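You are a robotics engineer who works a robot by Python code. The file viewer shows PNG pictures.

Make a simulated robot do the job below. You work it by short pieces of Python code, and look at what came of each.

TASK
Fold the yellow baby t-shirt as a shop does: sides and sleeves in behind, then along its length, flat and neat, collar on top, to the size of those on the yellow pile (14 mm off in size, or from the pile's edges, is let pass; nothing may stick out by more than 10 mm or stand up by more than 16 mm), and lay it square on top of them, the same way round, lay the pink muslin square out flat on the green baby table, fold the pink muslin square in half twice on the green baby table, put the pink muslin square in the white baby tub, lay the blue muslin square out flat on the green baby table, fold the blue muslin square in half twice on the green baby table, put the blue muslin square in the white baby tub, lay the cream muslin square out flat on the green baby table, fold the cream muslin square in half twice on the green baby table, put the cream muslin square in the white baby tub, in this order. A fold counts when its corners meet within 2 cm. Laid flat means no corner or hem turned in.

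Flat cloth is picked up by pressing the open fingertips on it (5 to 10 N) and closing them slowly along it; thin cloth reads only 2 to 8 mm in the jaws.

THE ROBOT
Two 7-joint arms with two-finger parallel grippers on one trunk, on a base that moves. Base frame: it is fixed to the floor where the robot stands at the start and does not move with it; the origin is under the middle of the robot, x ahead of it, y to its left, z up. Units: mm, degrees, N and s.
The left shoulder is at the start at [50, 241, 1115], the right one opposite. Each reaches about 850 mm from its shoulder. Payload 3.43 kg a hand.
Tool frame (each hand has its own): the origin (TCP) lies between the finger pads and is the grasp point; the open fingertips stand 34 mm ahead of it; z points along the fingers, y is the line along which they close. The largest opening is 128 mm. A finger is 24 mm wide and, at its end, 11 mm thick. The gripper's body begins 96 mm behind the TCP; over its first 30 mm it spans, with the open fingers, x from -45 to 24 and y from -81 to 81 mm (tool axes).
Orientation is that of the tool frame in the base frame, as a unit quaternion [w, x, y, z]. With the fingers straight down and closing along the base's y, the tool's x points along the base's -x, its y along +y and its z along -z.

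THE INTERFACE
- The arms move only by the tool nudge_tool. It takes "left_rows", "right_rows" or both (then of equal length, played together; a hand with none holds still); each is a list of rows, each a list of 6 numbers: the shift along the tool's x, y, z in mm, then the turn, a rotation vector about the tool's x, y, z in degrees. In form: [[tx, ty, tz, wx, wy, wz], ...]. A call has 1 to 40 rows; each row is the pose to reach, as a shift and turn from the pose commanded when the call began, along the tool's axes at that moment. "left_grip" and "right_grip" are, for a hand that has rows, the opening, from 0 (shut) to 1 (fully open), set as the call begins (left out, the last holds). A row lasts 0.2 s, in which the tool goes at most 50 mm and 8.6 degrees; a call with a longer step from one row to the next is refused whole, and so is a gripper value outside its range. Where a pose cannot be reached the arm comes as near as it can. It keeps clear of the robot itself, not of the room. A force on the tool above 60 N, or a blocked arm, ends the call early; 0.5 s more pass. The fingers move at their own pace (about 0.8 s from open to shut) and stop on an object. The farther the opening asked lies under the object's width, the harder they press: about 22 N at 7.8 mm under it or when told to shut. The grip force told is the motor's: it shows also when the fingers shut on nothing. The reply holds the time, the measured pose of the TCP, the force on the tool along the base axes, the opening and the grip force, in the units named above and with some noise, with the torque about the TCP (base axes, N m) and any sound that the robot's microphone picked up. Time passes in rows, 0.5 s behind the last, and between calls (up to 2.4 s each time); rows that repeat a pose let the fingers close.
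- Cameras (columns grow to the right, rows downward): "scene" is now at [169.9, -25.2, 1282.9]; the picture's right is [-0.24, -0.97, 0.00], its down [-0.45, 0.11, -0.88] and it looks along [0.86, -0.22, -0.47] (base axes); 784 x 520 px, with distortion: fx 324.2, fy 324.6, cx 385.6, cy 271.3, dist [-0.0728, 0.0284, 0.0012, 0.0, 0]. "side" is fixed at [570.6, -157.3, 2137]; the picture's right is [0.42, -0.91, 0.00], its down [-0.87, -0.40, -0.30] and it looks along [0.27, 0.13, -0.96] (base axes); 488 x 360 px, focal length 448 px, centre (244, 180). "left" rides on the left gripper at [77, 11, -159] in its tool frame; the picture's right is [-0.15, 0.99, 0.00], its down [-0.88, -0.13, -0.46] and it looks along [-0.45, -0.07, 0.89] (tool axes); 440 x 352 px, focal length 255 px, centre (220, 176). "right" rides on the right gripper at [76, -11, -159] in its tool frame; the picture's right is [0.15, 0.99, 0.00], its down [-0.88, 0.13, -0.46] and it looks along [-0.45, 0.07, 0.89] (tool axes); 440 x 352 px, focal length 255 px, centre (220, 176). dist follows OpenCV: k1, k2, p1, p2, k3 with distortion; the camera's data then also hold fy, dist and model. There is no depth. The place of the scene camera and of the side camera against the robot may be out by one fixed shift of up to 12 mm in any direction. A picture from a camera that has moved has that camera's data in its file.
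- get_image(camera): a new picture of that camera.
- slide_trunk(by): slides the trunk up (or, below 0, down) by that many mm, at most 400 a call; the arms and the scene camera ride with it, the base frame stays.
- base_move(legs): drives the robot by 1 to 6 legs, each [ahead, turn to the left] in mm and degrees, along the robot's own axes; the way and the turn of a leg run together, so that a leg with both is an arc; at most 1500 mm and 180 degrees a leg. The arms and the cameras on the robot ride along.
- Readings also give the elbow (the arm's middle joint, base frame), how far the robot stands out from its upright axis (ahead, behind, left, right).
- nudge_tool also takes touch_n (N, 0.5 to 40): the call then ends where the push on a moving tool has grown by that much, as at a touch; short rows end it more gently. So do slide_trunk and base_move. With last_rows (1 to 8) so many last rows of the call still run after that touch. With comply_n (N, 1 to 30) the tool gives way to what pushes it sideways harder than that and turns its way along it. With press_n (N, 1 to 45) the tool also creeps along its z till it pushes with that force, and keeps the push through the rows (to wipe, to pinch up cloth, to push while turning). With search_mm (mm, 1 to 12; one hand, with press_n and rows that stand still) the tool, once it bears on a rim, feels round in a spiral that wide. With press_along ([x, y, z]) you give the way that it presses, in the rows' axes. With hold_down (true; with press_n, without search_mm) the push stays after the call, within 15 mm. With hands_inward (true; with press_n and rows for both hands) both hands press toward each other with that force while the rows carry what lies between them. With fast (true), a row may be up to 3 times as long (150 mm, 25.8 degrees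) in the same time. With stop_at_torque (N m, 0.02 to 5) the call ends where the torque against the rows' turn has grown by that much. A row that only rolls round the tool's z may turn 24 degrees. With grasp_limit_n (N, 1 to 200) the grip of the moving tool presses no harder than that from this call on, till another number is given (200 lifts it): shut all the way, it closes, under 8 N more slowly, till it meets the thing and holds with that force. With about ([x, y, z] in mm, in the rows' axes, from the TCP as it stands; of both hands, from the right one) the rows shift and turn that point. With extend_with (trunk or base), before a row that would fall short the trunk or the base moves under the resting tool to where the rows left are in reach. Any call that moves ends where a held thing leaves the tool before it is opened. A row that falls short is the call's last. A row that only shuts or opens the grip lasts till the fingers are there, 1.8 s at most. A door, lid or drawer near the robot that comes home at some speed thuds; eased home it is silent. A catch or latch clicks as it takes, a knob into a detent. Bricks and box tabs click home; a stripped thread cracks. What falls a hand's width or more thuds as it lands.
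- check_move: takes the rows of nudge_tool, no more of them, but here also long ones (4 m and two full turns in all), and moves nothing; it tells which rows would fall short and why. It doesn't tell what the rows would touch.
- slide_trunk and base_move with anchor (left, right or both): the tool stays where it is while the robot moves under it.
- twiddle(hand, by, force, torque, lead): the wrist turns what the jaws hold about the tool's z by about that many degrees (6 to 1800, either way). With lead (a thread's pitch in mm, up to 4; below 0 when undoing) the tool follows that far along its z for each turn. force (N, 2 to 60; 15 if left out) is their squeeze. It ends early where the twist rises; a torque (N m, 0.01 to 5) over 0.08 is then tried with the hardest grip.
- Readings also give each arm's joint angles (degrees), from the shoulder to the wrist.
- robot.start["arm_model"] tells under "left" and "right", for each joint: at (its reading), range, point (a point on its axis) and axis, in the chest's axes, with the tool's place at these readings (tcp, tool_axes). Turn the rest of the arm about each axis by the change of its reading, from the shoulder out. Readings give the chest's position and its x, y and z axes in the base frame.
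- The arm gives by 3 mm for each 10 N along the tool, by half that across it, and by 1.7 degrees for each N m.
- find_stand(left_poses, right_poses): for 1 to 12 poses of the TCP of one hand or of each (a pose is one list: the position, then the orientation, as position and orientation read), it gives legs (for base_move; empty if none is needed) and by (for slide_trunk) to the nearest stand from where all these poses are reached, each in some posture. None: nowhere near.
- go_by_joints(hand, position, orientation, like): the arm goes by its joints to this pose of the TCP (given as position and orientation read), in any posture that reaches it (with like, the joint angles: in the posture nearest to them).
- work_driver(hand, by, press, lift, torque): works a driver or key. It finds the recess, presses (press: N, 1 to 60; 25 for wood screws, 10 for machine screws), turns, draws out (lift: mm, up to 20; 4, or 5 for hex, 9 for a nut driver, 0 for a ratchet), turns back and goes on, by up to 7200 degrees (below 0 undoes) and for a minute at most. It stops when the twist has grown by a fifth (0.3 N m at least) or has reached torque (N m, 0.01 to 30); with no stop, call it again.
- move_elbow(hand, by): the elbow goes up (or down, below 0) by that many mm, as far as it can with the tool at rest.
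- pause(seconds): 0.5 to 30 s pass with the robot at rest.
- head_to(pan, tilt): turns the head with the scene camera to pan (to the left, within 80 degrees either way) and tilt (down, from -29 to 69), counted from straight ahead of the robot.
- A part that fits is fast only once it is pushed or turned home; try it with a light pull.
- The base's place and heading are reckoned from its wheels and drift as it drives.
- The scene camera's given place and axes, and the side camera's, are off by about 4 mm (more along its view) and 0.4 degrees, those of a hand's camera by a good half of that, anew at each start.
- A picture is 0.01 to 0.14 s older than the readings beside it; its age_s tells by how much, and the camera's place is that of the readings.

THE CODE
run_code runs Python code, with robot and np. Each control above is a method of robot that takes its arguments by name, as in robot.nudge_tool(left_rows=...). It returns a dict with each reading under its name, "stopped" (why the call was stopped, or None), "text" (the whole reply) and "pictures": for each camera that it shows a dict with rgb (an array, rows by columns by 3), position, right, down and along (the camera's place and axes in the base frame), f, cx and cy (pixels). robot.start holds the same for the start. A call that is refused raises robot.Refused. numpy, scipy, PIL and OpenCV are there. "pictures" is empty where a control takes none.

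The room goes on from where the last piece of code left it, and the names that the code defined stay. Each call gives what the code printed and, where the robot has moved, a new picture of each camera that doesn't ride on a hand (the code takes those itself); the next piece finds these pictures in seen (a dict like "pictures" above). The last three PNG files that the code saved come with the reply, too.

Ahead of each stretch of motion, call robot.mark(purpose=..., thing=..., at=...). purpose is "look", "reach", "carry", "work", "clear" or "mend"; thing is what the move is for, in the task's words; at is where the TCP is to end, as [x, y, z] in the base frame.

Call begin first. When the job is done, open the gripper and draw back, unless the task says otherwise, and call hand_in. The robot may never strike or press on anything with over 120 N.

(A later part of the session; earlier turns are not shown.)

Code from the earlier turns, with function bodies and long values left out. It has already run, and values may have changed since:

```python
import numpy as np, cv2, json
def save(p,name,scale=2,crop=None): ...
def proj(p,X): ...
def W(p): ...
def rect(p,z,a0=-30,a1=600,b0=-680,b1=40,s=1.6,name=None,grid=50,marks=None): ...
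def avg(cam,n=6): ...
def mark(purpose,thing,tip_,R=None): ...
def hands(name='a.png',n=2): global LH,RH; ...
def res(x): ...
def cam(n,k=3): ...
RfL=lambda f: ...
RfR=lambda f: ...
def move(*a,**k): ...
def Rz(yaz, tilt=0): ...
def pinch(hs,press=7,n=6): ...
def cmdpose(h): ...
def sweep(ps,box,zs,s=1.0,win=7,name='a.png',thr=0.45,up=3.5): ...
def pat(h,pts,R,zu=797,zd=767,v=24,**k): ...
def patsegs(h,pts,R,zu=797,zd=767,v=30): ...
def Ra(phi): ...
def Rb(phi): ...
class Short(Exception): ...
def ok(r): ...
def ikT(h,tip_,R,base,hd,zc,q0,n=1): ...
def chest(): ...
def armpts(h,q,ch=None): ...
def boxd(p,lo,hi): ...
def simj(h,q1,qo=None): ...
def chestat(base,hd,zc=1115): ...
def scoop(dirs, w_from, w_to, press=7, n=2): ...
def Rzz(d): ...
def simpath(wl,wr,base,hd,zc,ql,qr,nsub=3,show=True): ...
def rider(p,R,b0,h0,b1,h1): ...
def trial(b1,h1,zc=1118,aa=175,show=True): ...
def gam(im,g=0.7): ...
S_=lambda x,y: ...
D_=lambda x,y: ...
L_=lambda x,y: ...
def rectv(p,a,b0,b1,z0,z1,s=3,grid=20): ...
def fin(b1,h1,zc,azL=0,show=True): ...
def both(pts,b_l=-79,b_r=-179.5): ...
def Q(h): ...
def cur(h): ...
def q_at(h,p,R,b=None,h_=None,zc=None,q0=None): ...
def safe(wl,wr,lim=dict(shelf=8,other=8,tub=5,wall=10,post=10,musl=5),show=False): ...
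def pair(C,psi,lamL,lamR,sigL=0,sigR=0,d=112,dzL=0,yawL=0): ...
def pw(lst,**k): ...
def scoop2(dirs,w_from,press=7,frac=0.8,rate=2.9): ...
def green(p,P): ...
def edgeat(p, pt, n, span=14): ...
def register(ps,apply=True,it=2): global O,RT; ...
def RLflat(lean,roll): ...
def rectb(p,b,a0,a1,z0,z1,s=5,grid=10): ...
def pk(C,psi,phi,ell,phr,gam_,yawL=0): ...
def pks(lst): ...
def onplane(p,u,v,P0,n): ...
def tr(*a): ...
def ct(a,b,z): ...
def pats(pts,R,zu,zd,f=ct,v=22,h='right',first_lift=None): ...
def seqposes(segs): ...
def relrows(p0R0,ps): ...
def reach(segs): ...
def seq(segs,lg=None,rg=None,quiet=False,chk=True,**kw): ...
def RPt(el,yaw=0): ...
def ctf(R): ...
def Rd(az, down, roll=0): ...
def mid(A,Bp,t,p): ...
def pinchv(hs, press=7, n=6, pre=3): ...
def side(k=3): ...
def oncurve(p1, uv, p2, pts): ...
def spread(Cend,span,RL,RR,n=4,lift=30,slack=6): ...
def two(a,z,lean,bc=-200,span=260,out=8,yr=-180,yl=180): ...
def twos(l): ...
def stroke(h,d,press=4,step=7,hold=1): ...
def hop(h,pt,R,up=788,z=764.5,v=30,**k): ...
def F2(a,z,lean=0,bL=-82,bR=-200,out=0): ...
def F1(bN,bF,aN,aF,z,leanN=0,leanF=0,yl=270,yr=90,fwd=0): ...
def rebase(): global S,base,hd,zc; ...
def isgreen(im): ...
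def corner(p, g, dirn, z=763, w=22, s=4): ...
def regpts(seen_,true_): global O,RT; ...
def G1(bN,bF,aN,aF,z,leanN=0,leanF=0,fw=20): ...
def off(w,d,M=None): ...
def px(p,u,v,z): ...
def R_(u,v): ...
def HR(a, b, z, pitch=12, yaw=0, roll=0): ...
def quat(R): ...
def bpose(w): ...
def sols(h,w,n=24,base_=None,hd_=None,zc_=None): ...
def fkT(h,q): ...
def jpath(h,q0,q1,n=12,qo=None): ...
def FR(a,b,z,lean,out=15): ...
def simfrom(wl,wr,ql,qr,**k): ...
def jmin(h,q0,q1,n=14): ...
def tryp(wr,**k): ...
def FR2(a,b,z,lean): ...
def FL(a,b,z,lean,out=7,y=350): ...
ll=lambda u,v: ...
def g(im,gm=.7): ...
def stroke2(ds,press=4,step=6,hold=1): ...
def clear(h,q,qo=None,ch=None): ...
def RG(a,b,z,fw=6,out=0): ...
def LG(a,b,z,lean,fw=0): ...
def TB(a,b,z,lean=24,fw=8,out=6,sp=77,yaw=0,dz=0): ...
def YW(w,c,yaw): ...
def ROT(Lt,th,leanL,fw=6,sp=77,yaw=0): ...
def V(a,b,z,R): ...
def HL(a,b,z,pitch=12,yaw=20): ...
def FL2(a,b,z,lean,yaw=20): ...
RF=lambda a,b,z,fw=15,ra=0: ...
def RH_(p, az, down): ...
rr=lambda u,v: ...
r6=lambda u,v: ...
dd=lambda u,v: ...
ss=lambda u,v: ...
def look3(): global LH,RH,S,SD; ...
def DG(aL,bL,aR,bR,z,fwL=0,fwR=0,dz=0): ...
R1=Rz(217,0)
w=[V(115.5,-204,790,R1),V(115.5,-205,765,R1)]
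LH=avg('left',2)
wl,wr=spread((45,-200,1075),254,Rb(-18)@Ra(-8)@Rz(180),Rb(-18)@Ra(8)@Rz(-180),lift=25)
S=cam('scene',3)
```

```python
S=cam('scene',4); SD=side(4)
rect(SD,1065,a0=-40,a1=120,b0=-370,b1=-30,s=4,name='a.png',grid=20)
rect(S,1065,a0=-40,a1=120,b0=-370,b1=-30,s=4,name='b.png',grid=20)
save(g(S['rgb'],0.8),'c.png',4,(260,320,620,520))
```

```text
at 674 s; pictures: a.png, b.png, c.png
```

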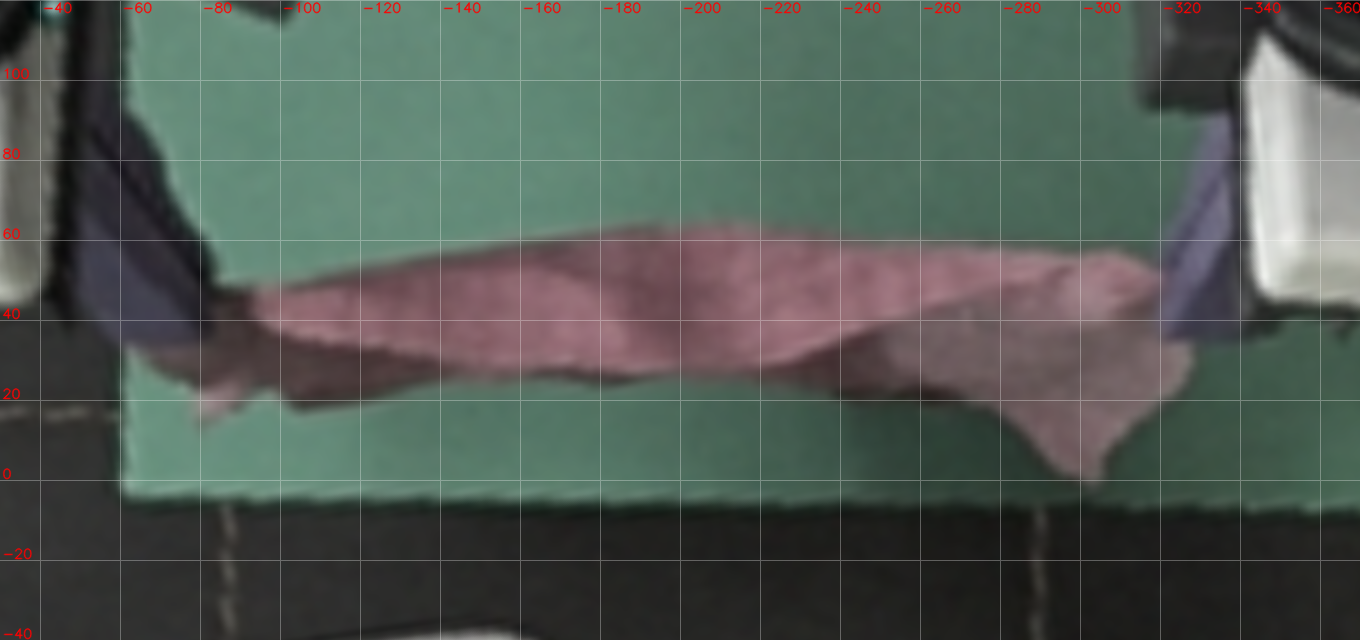

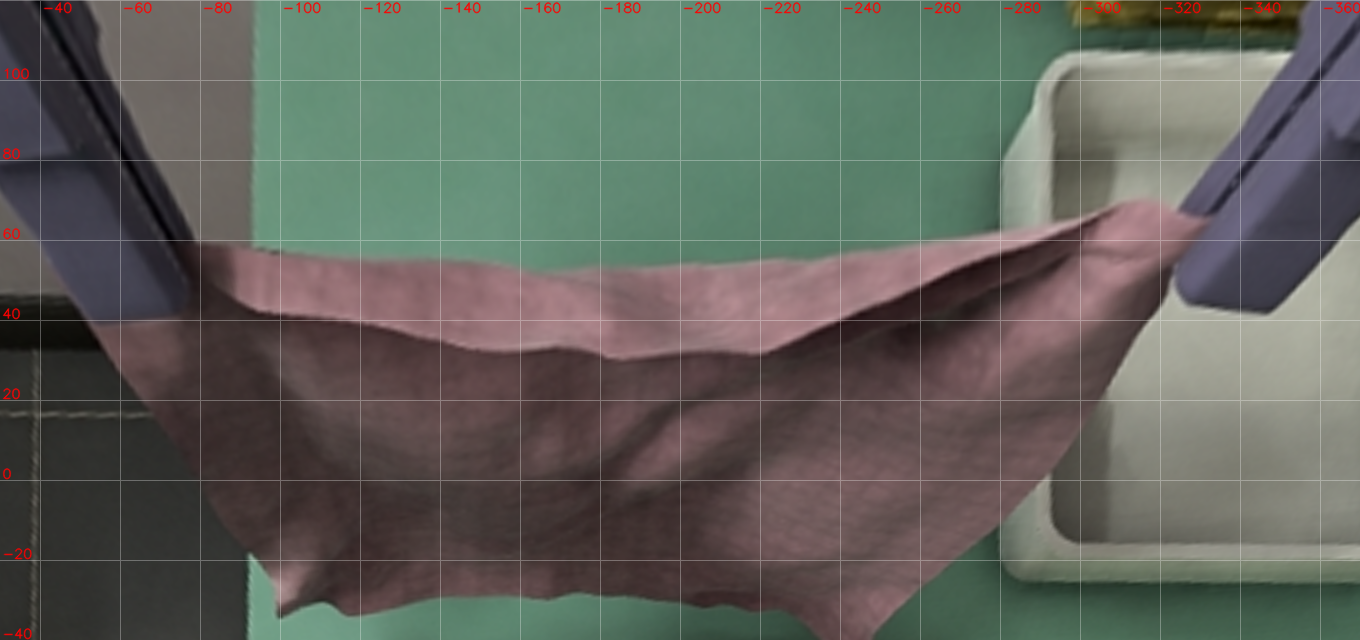

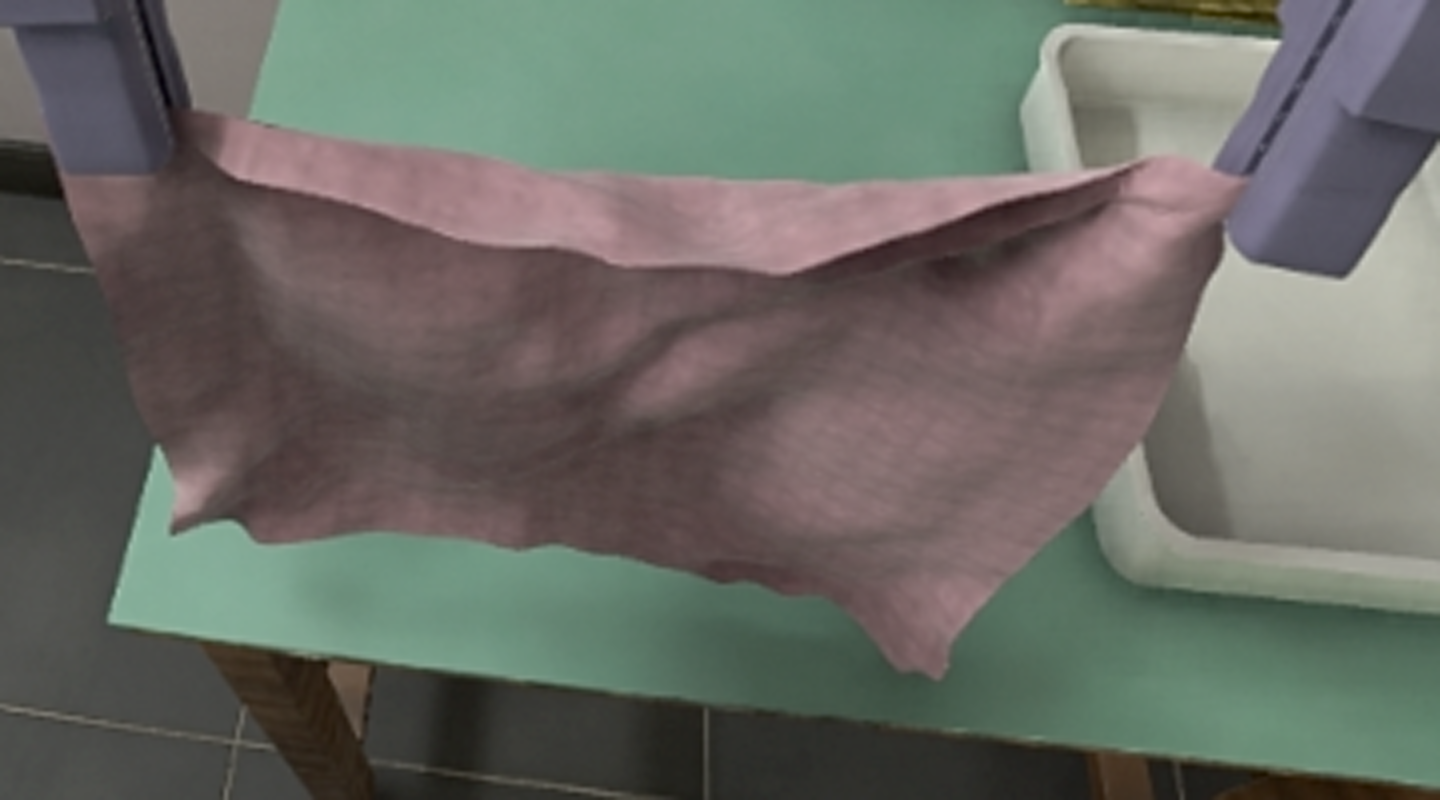

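```python
k=dict(span=267)
wl,wr=twos([(-50,1062,-28,dict(span=262)),(-64,1020,-30,k),(-58,980,-30,k)])
mark('work','pink muslin square',wr[-1][0],wr[-1][1])
safe(wl,wr); seq([dict(left=wl,right=wr,v=30)])
look3(); S=cam('scene',2); SD=side(2)
rect(SD,975,a0=-130,a1=60,b0=-380,b1=-20,s=3.5,name='a.png',grid=20); hands('b.png',1)
```

```text
{'shelf': 226.0, 'musl': 241.0, 'tub': 176.0, 'table': 211.0, 'wall': 376.0, 'post': 402.0, 'pile': 358.0, 'other': 158.0}
t 676.4 rows 8
left tip [-58.1 -66.1 979. ] z [-0.49, -0.14, -0.86] w 2.0 gf 21.8 F [-0.7 -1.4  0.5] q [99.0, 39.0, -98.0, 124.0, -55.0, 82.0, -13.0] el [  -3.  261. 1242.]
right tip [ -58.1 -333.5  980.1] z [-0.5, 0.14, -0.86] w 1.8 gf 21.7 F [-0.8  2.1  1.8] q [78.0, 60.0, -75.0, 136.0, 120.0, -93.0, -3.0] el [  12. -661. 1174.]
at 677 s; pictures: scene, side, a.png, b.png
```

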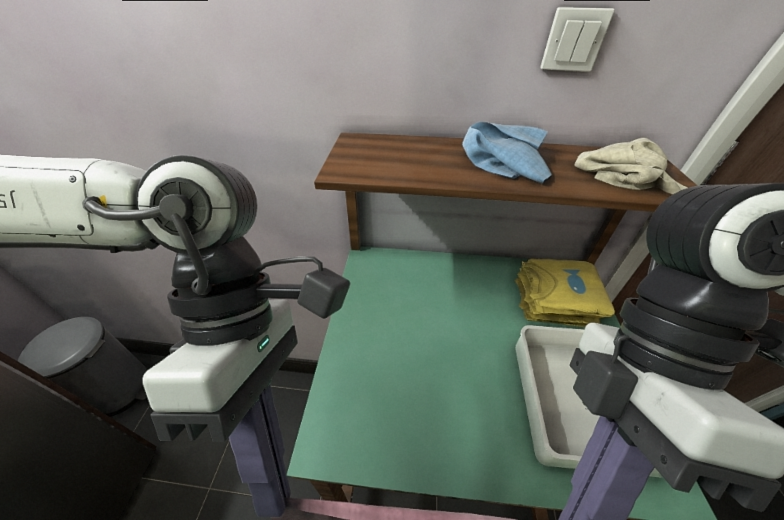

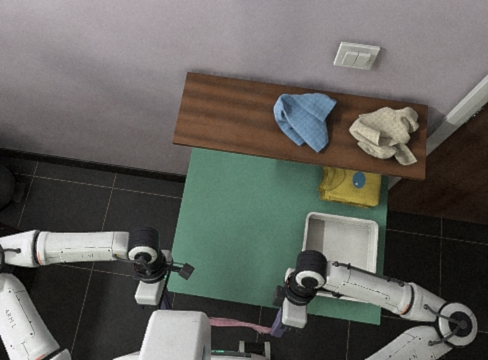

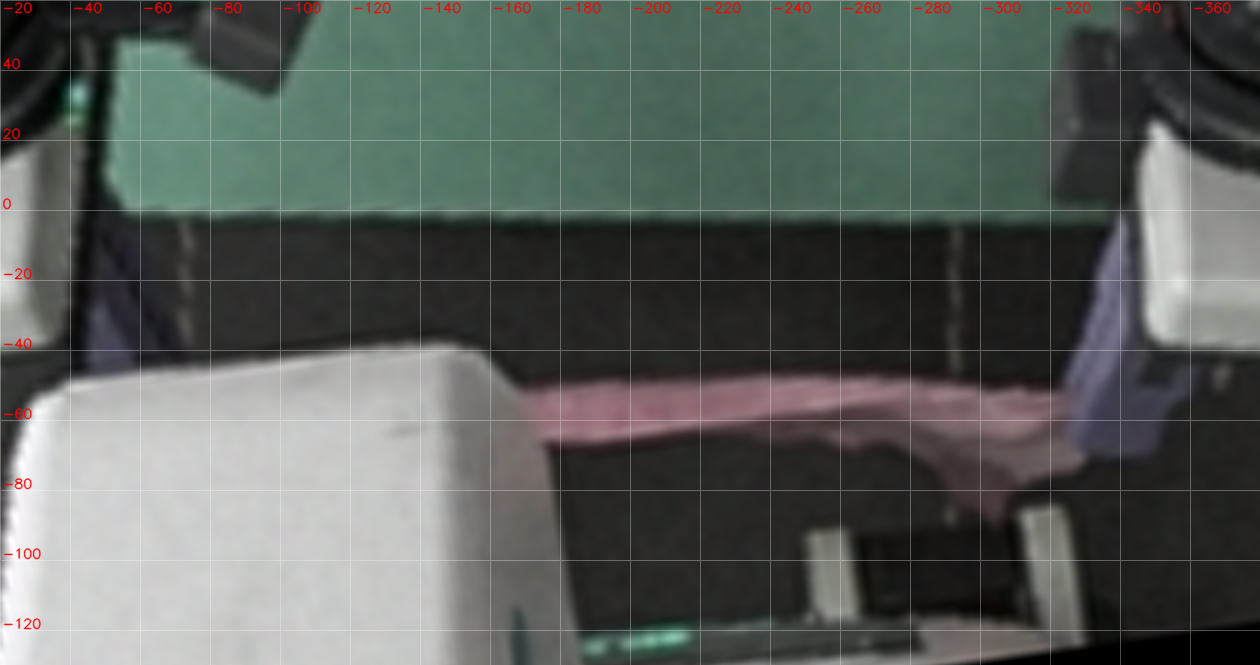

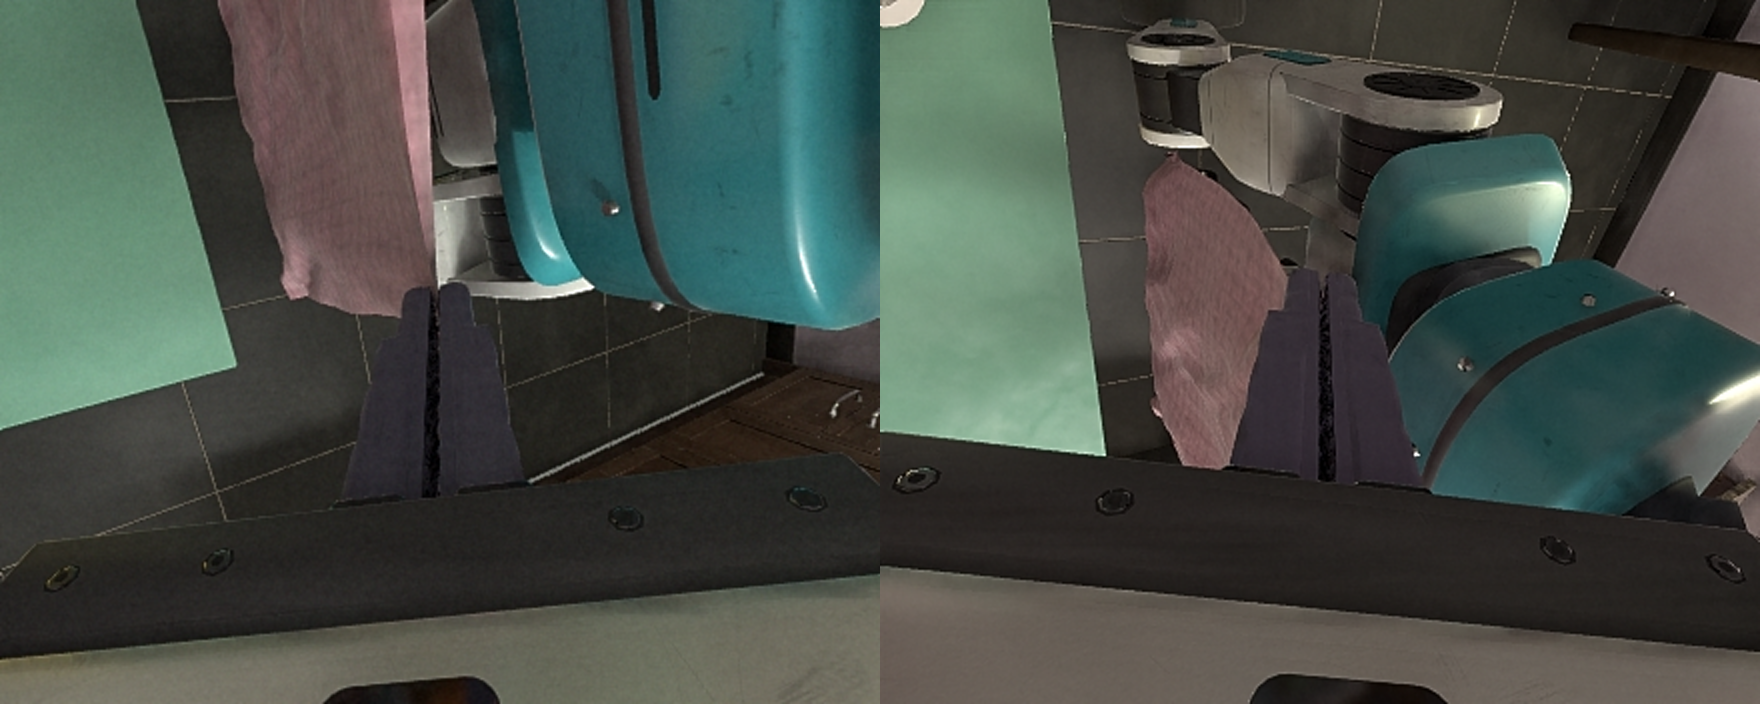

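```python
k=dict(span=267)
wl,wr=twos([(20,935,-26,k),(120,865,-18,k),(210,805,-8,k),(272,778,0,k)])
mark('work','pink muslin square',wr[-1][0],wr[-1][1])
safe(wl,wr); seq([dict(left=wl,right=wr,v=26)])
look3(); S=cam('scene',3); SD=side(3)
rect(S,765,a0=-30,a1=360,b0=-420,b1=20,s=2.4,name='a.png')
rect(SD,765,a0=-30,a1=360,b0=-420,b1=20,s=2.4,name='b.png'); hands('c.png',1)
```

```text
{'shelf': 28.0, 'musl': 66.0, 'tub': 47.0, 'table': 14.0, 'wall': 216.0, 'post': 191.0, 'pile': 89.0, 'other': 170.0}
t 681.8 rows 17
left tip [272.3 -66.7 777.8] z [-0.0, -0.14, -0.99] w 2.0 gf 21.7 F [-1.4 -1.8  1.1] q [80.0, 15.0, -106.0, 64.0, -84.0, 64.0, -48.0] el [  57.  153. 1149.]
right tip [ 272.6 -333.6  778.2] z [0.0, 0.14, -0.99] w 1.8 gf 22.0 F [-1.4  0.2 -0.5] q [67.0, 40.0, -85.0, 83.0, 79.0, -73.0, -42.0] el [  66. -581. 1110.]
at 682 s; pictures: scene, side, a.png, b.png, c.png
```

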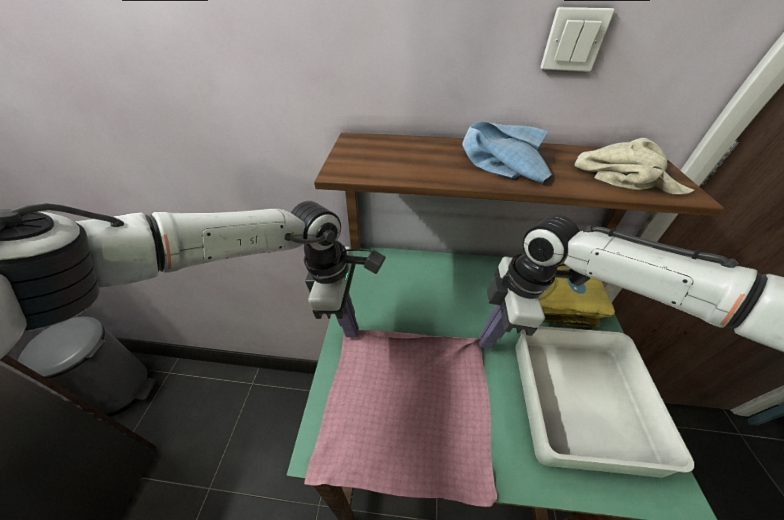

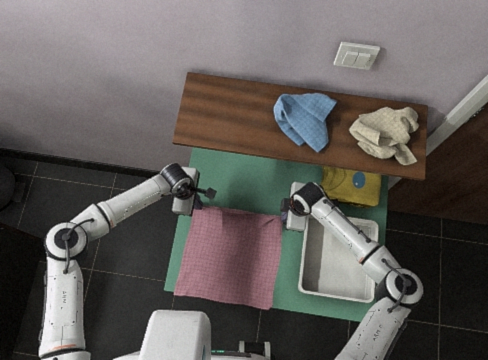

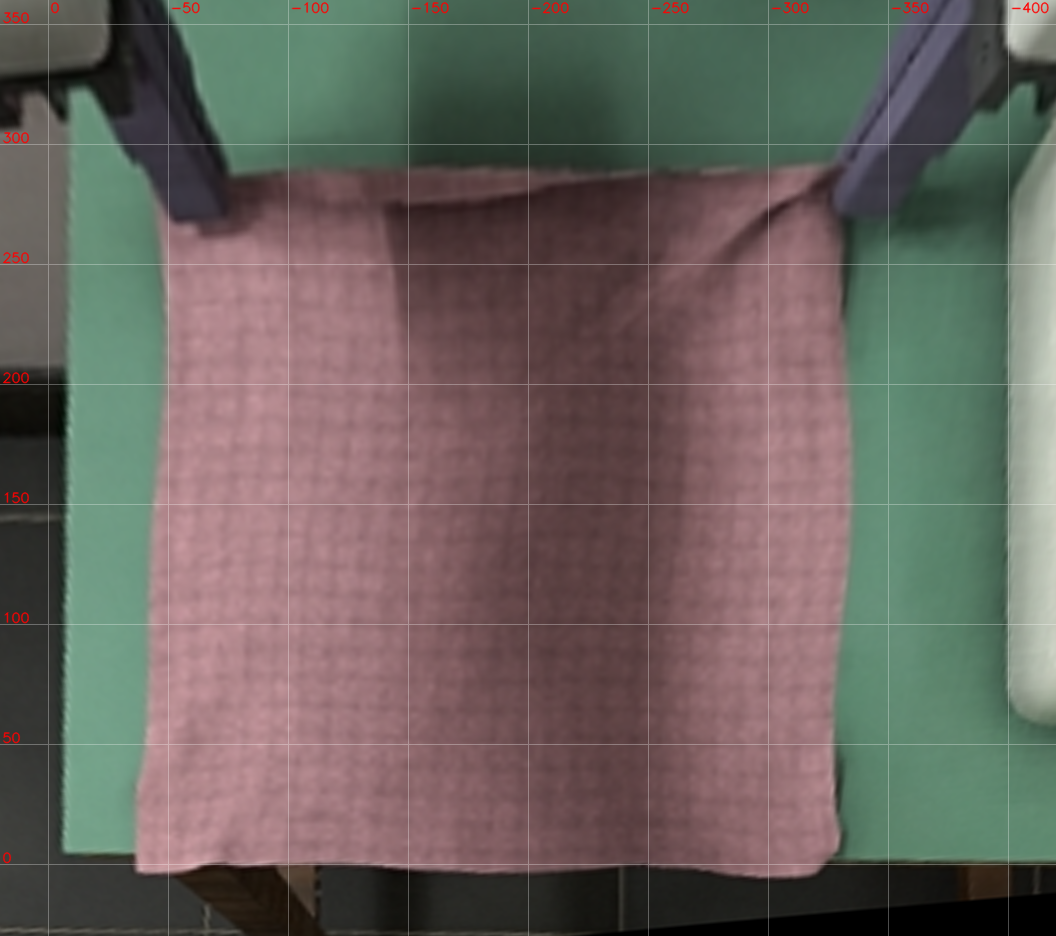

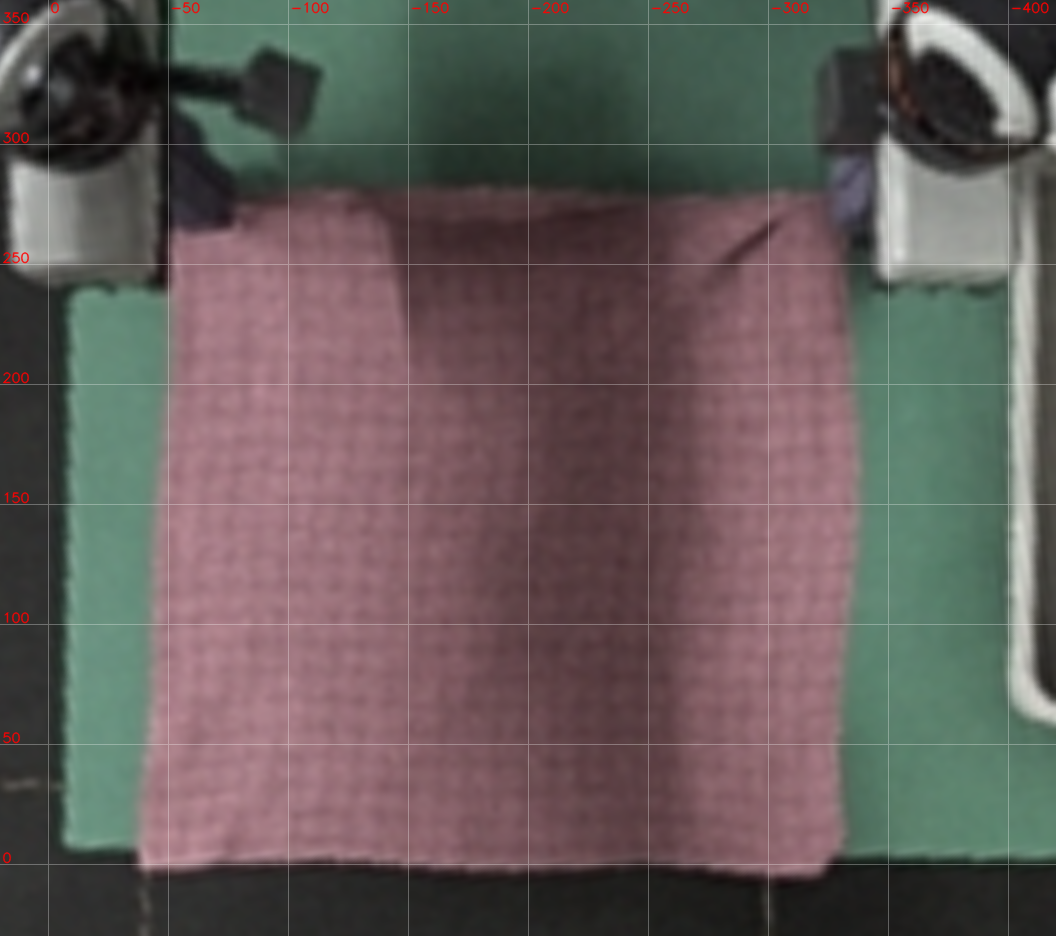

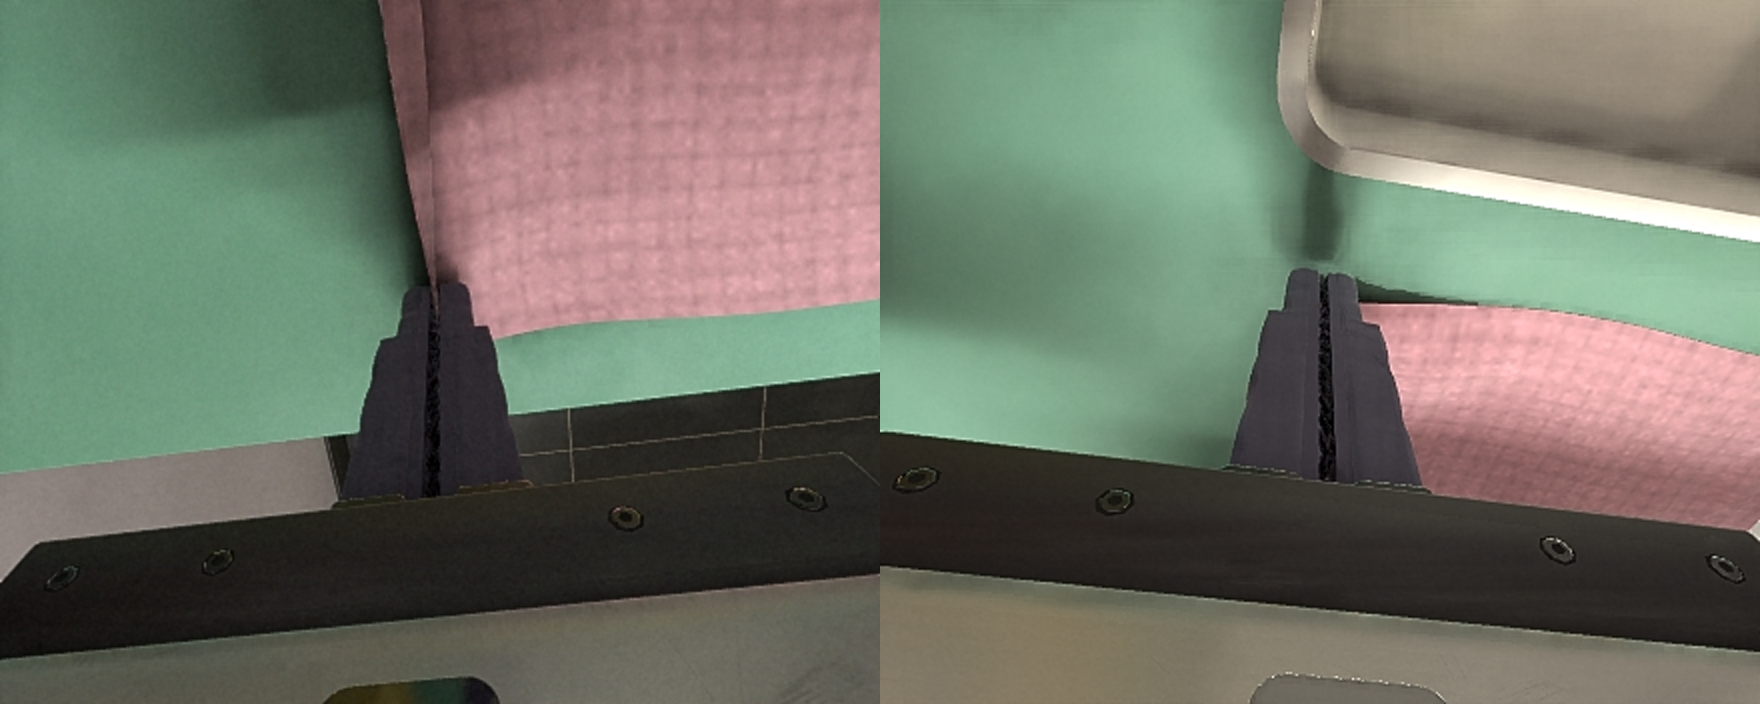

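```python
S=cam('scene',6)
uv=proj(S,W(np.array([5,-325,765.])))[0]; u,v=int(uv[0]),int(uv[1]); print(u,v)
a=g(S['rgb'][v-40:min(520,v+20),u-50:u+40],0.7)
uv=proj(S,W(np.array([5,-40,765.])))[0]; u,v=int(uv[0]),int(uv[1])
b=g(S['rgb'][v-40:v-40+a.shape[0],u-30:u+60],0.7)
save(np.hstack([b,a]),'a.png',8)
```

```text
494 499
at 682 s; pictures: a.png
```

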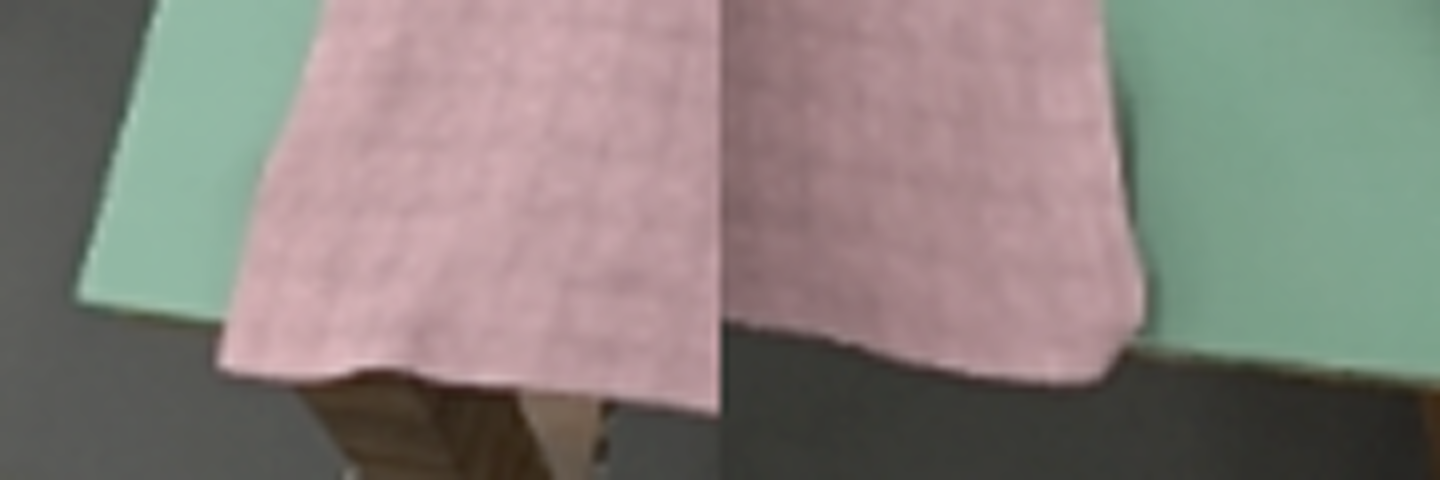

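```python
k=dict(span=270,bc=-202)
wl,wr=twos([(297,769,3,k)])
mark('work','pink muslin square',wr[-1][0],wr[-1][1])
safe(wl,wr); seq([dict(left=wl,right=wr,v=14)],quiet=True)
k=dict(span=274,bc=-202)
wl1,wr1=twos([(299,768,3.5,k)])
wl2,wr2=twos([(318,767,8,dict(span=278,bc=-202)),(330,775,10,dict(span=282,bc=-202)),(326,812,12,dict(span=284,bc=-202))])
mark('clear','pink muslin square',wr2[-1][0],wr2[-1][1])
safe(wl1+wl2,wr1+wr2); seq([dict(left=wl1,right=wr1,v=1.2,ease=False),dict(left=wl2,right=wr2,v=12)],lg=15,rg=15)
look3(); S=cam('scene',3); SD=side(3)
rect(S,765,a0=-30,a1=360,b0=-420,b1=20,s=2.4,name='a.png')
rect(SD,765,a0=-30,a1=360,b0=-420,b1=20,s=2.4,name='b.png'); hands('c.png',1)
```

```text
{'shelf': 18.0, 'musl': 58.0, 'tub': 43.0, 'table': 4.0, 'wall': 198.0, 'post': 173.0, 'pile': 82.0, 'other': 169.0}
{'shelf': 17.0, 'musl': 56.0, 'tub': 40.0, 'table': 1.0, 'wall': 181.0, 'post': 156.0, 'pile': 72.0, 'other': 173.0}
t 685.5 rows 11
left tip [325.9 -59.7 812. ] z [0.2, -0.14, -0.97] w 15.2 gf 0.0 F [0.2 0.  1. ] q [85.0, 18.0, -108.0, 68.0, -90.0, 56.0, -45.0] el [  56.  164. 1173.]
right tip [ 326.6 -344.4  812.8] z [0.2, 0.14, -0.97] w 14.8 gf 0.0 F [-0.1 -0.1  0. ] q [70.0, 43.0, -84.0, 85.0, 72.0, -68.0, -41.0] el [  63. -592. 1126.]
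at 686 s; pictures: scene, side, a.png, b.png, c.png
```

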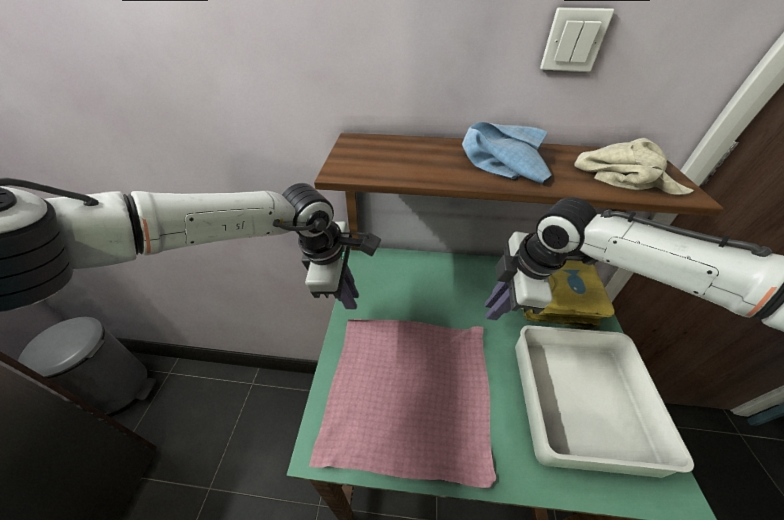

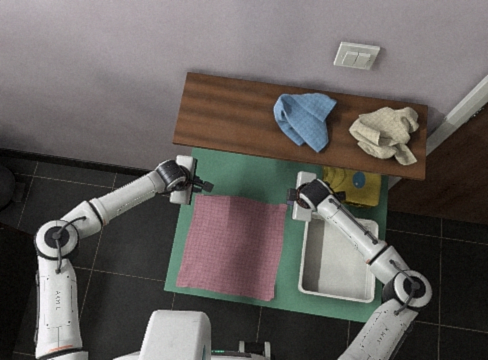

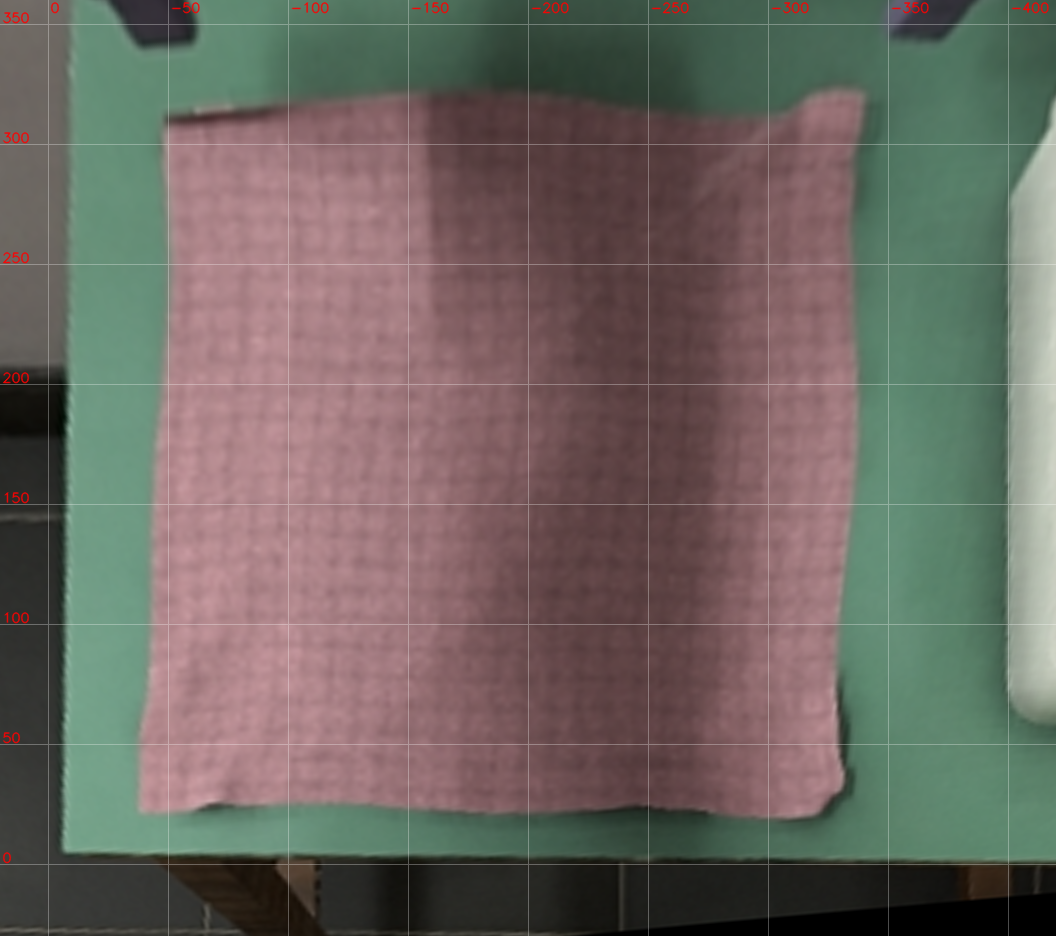

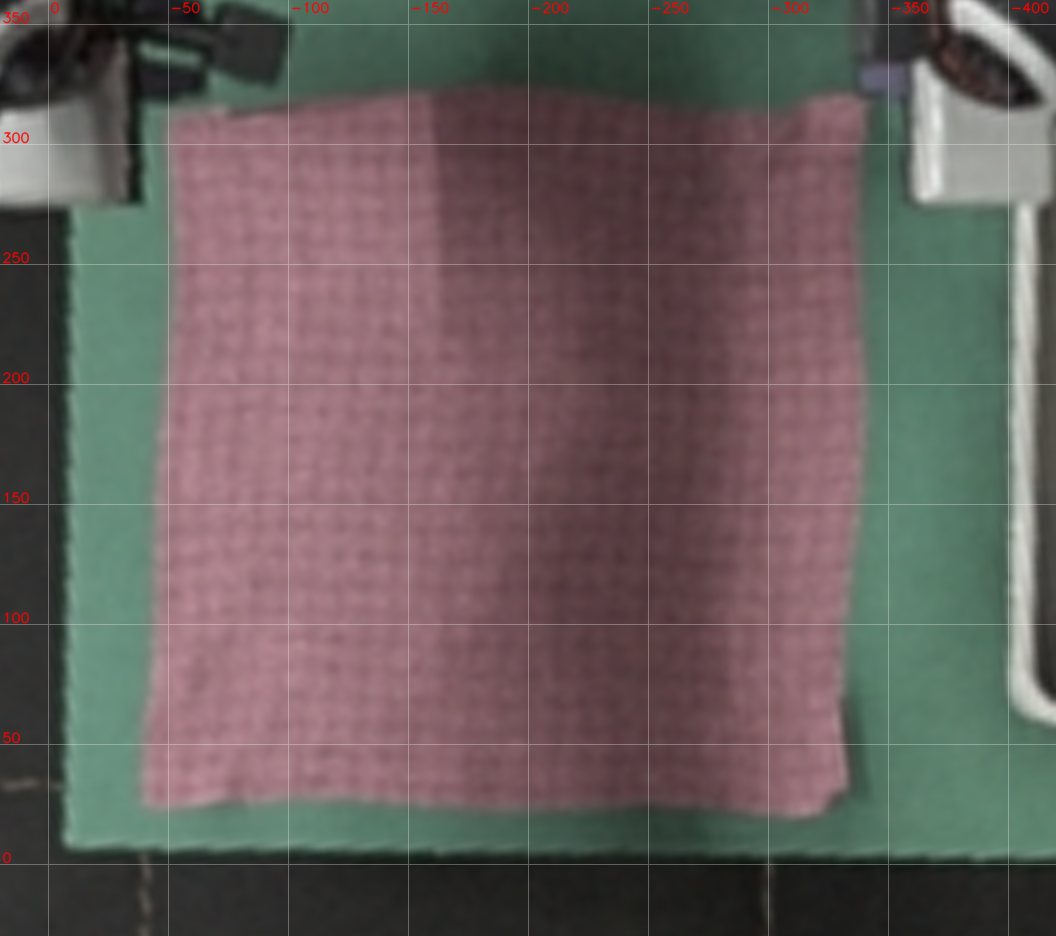

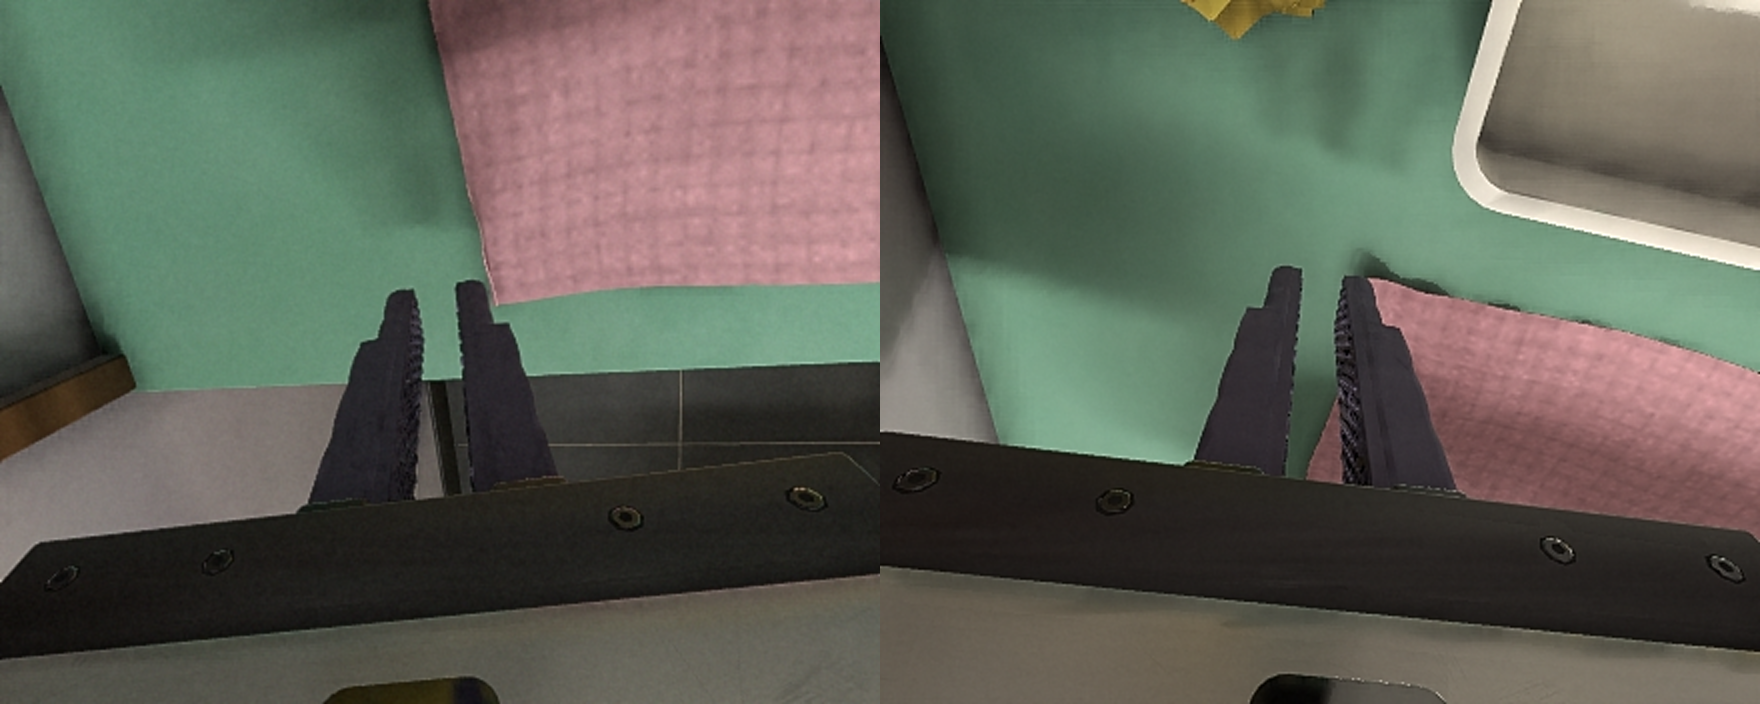

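```python
S=cam('scene',8)
def zc(pts,name,hw=36,hh=26,sc=10,P=None):
    P=P or S; o=[]
    for pt in pts:
        uv=proj(P,W(np.array([pt[0],pt[1],pt[2] if len(pt)>2 else 765.])))[0]; u,v=int(uv[0]),int(uv[1])
        im=np.pad(P['rgb'],((60,60),(60,60),(0,0)),mode='edge'); o.append(g(im[v+60-hh:v+60+hh,u+60-hw:u+60+hw],0.7))
    if len(o)==4: im=np.vstack([np.hstack(o[:2]),np.hstack(o[2:])])
    else: im=np.hstack(o)
    save(im,name,sc)
zc([(305,-70),(310,-320),(35,-60),(35,-315)],'a.png')
```

```text
at 686 s; pictures: a.png
```

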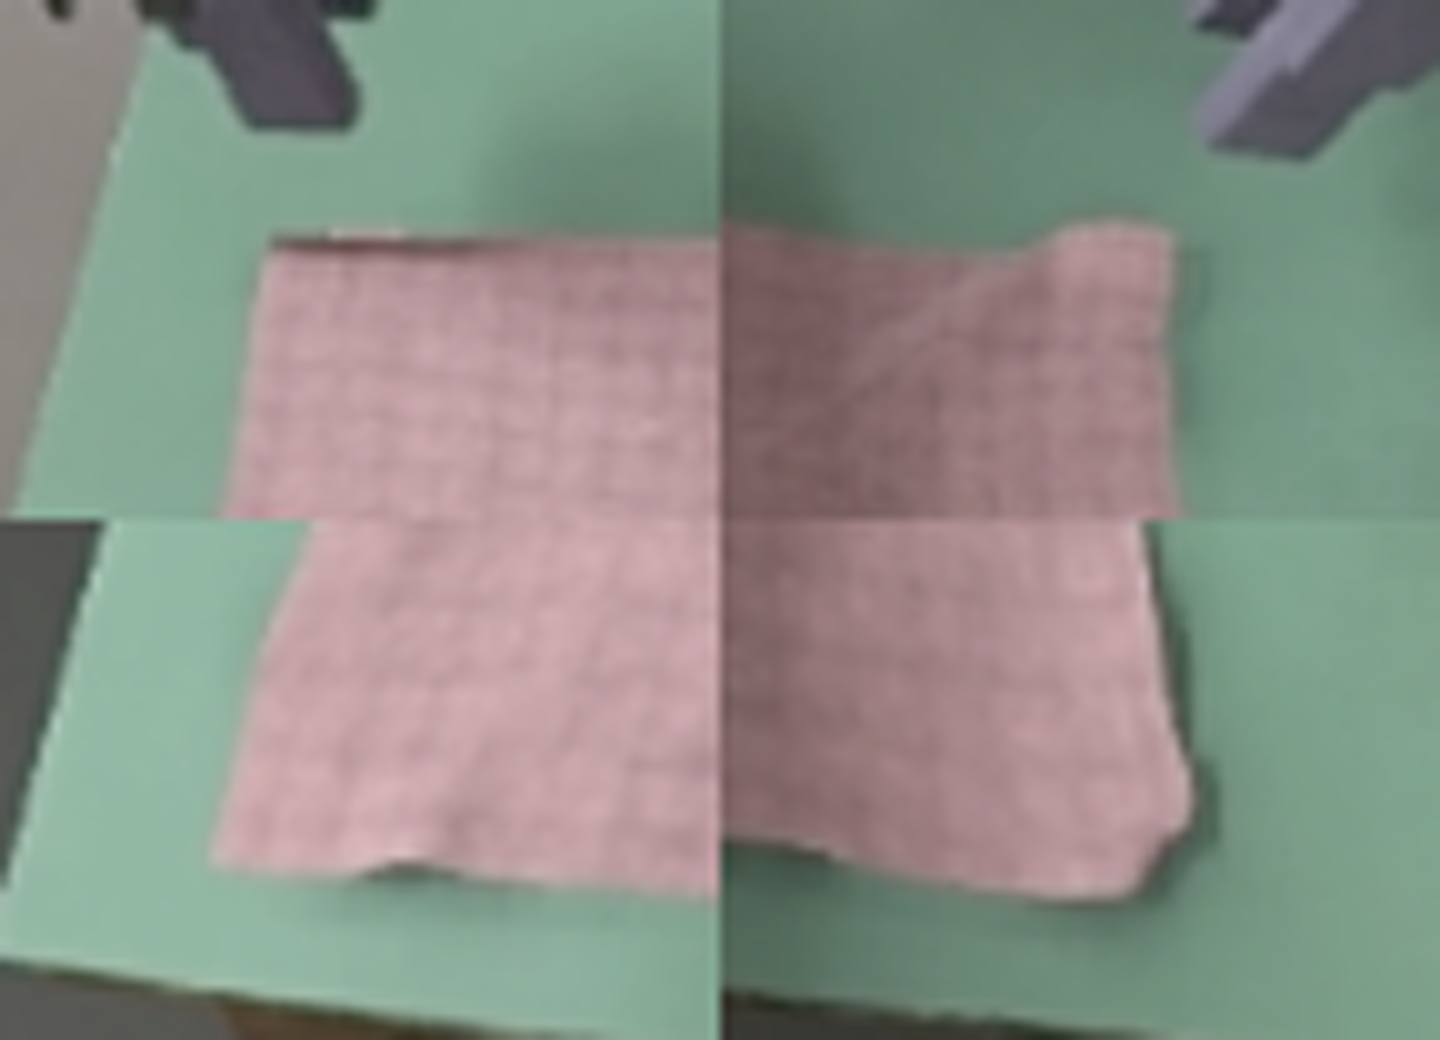

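```python
RLc=Rb(6)@Rz(180,0); RRc=Rz(-180,0)
mark('work','pink muslin square',(28,-324,790),RRc)
wl=[V(312,-62,806,Rb(9)@Ra(-5)@Rz(180,0)),V(296,-65,795,RLc),V(288,-66,780,RLc)]
wr=[V(250,-342,822,Rb(8)@Ra(6)@Rz(-180,0)),V(90,-330,822,Rb(2)@Ra(2)@Rz(-180,0)),V(28,-324,800,RRc)]
safe(wl,wr); seq([dict(left=wl,right=wr,v=35)],lg=0,rg=0)
RH=avg('right',3); save(g(RH['rgb'],0.8),'a.png',3)
rect(RH,765,a0=-10,a1=110,b0=-370,b1=-250,s=7,name='b.png',grid=20)
```

```text
{'shelf': 21.0, 'musl': 60.0, 'tub': 37.0, 'table': 16.0, 'wall': 189.0, 'post': 164.0, 'pile': 72.0, 'other': 157.0}
t 688.1 rows 11
left tip [288.  -65.8 780.1] z [0.11, -0.0, -0.99] w 0.0 gf 17.0 F [-0.6 -0.2  1.2] q [84.0, 12.0, -111.0, 67.0, -92.0, 63.0, -38.0] el [  65.  133. 1165.]
right tip [  28.  -323.7  800.1] z [0.0, -0.0, -1.0] w 0.0 gf 17.6 F [-0.  -0.1  0.9] q [63.0, 49.0, -94.0, 135.0, 59.0, -86.0, 4.0] el [  32. -622. 1104.]
at 688 s; pictures: scene, side, a.png, b.png
```

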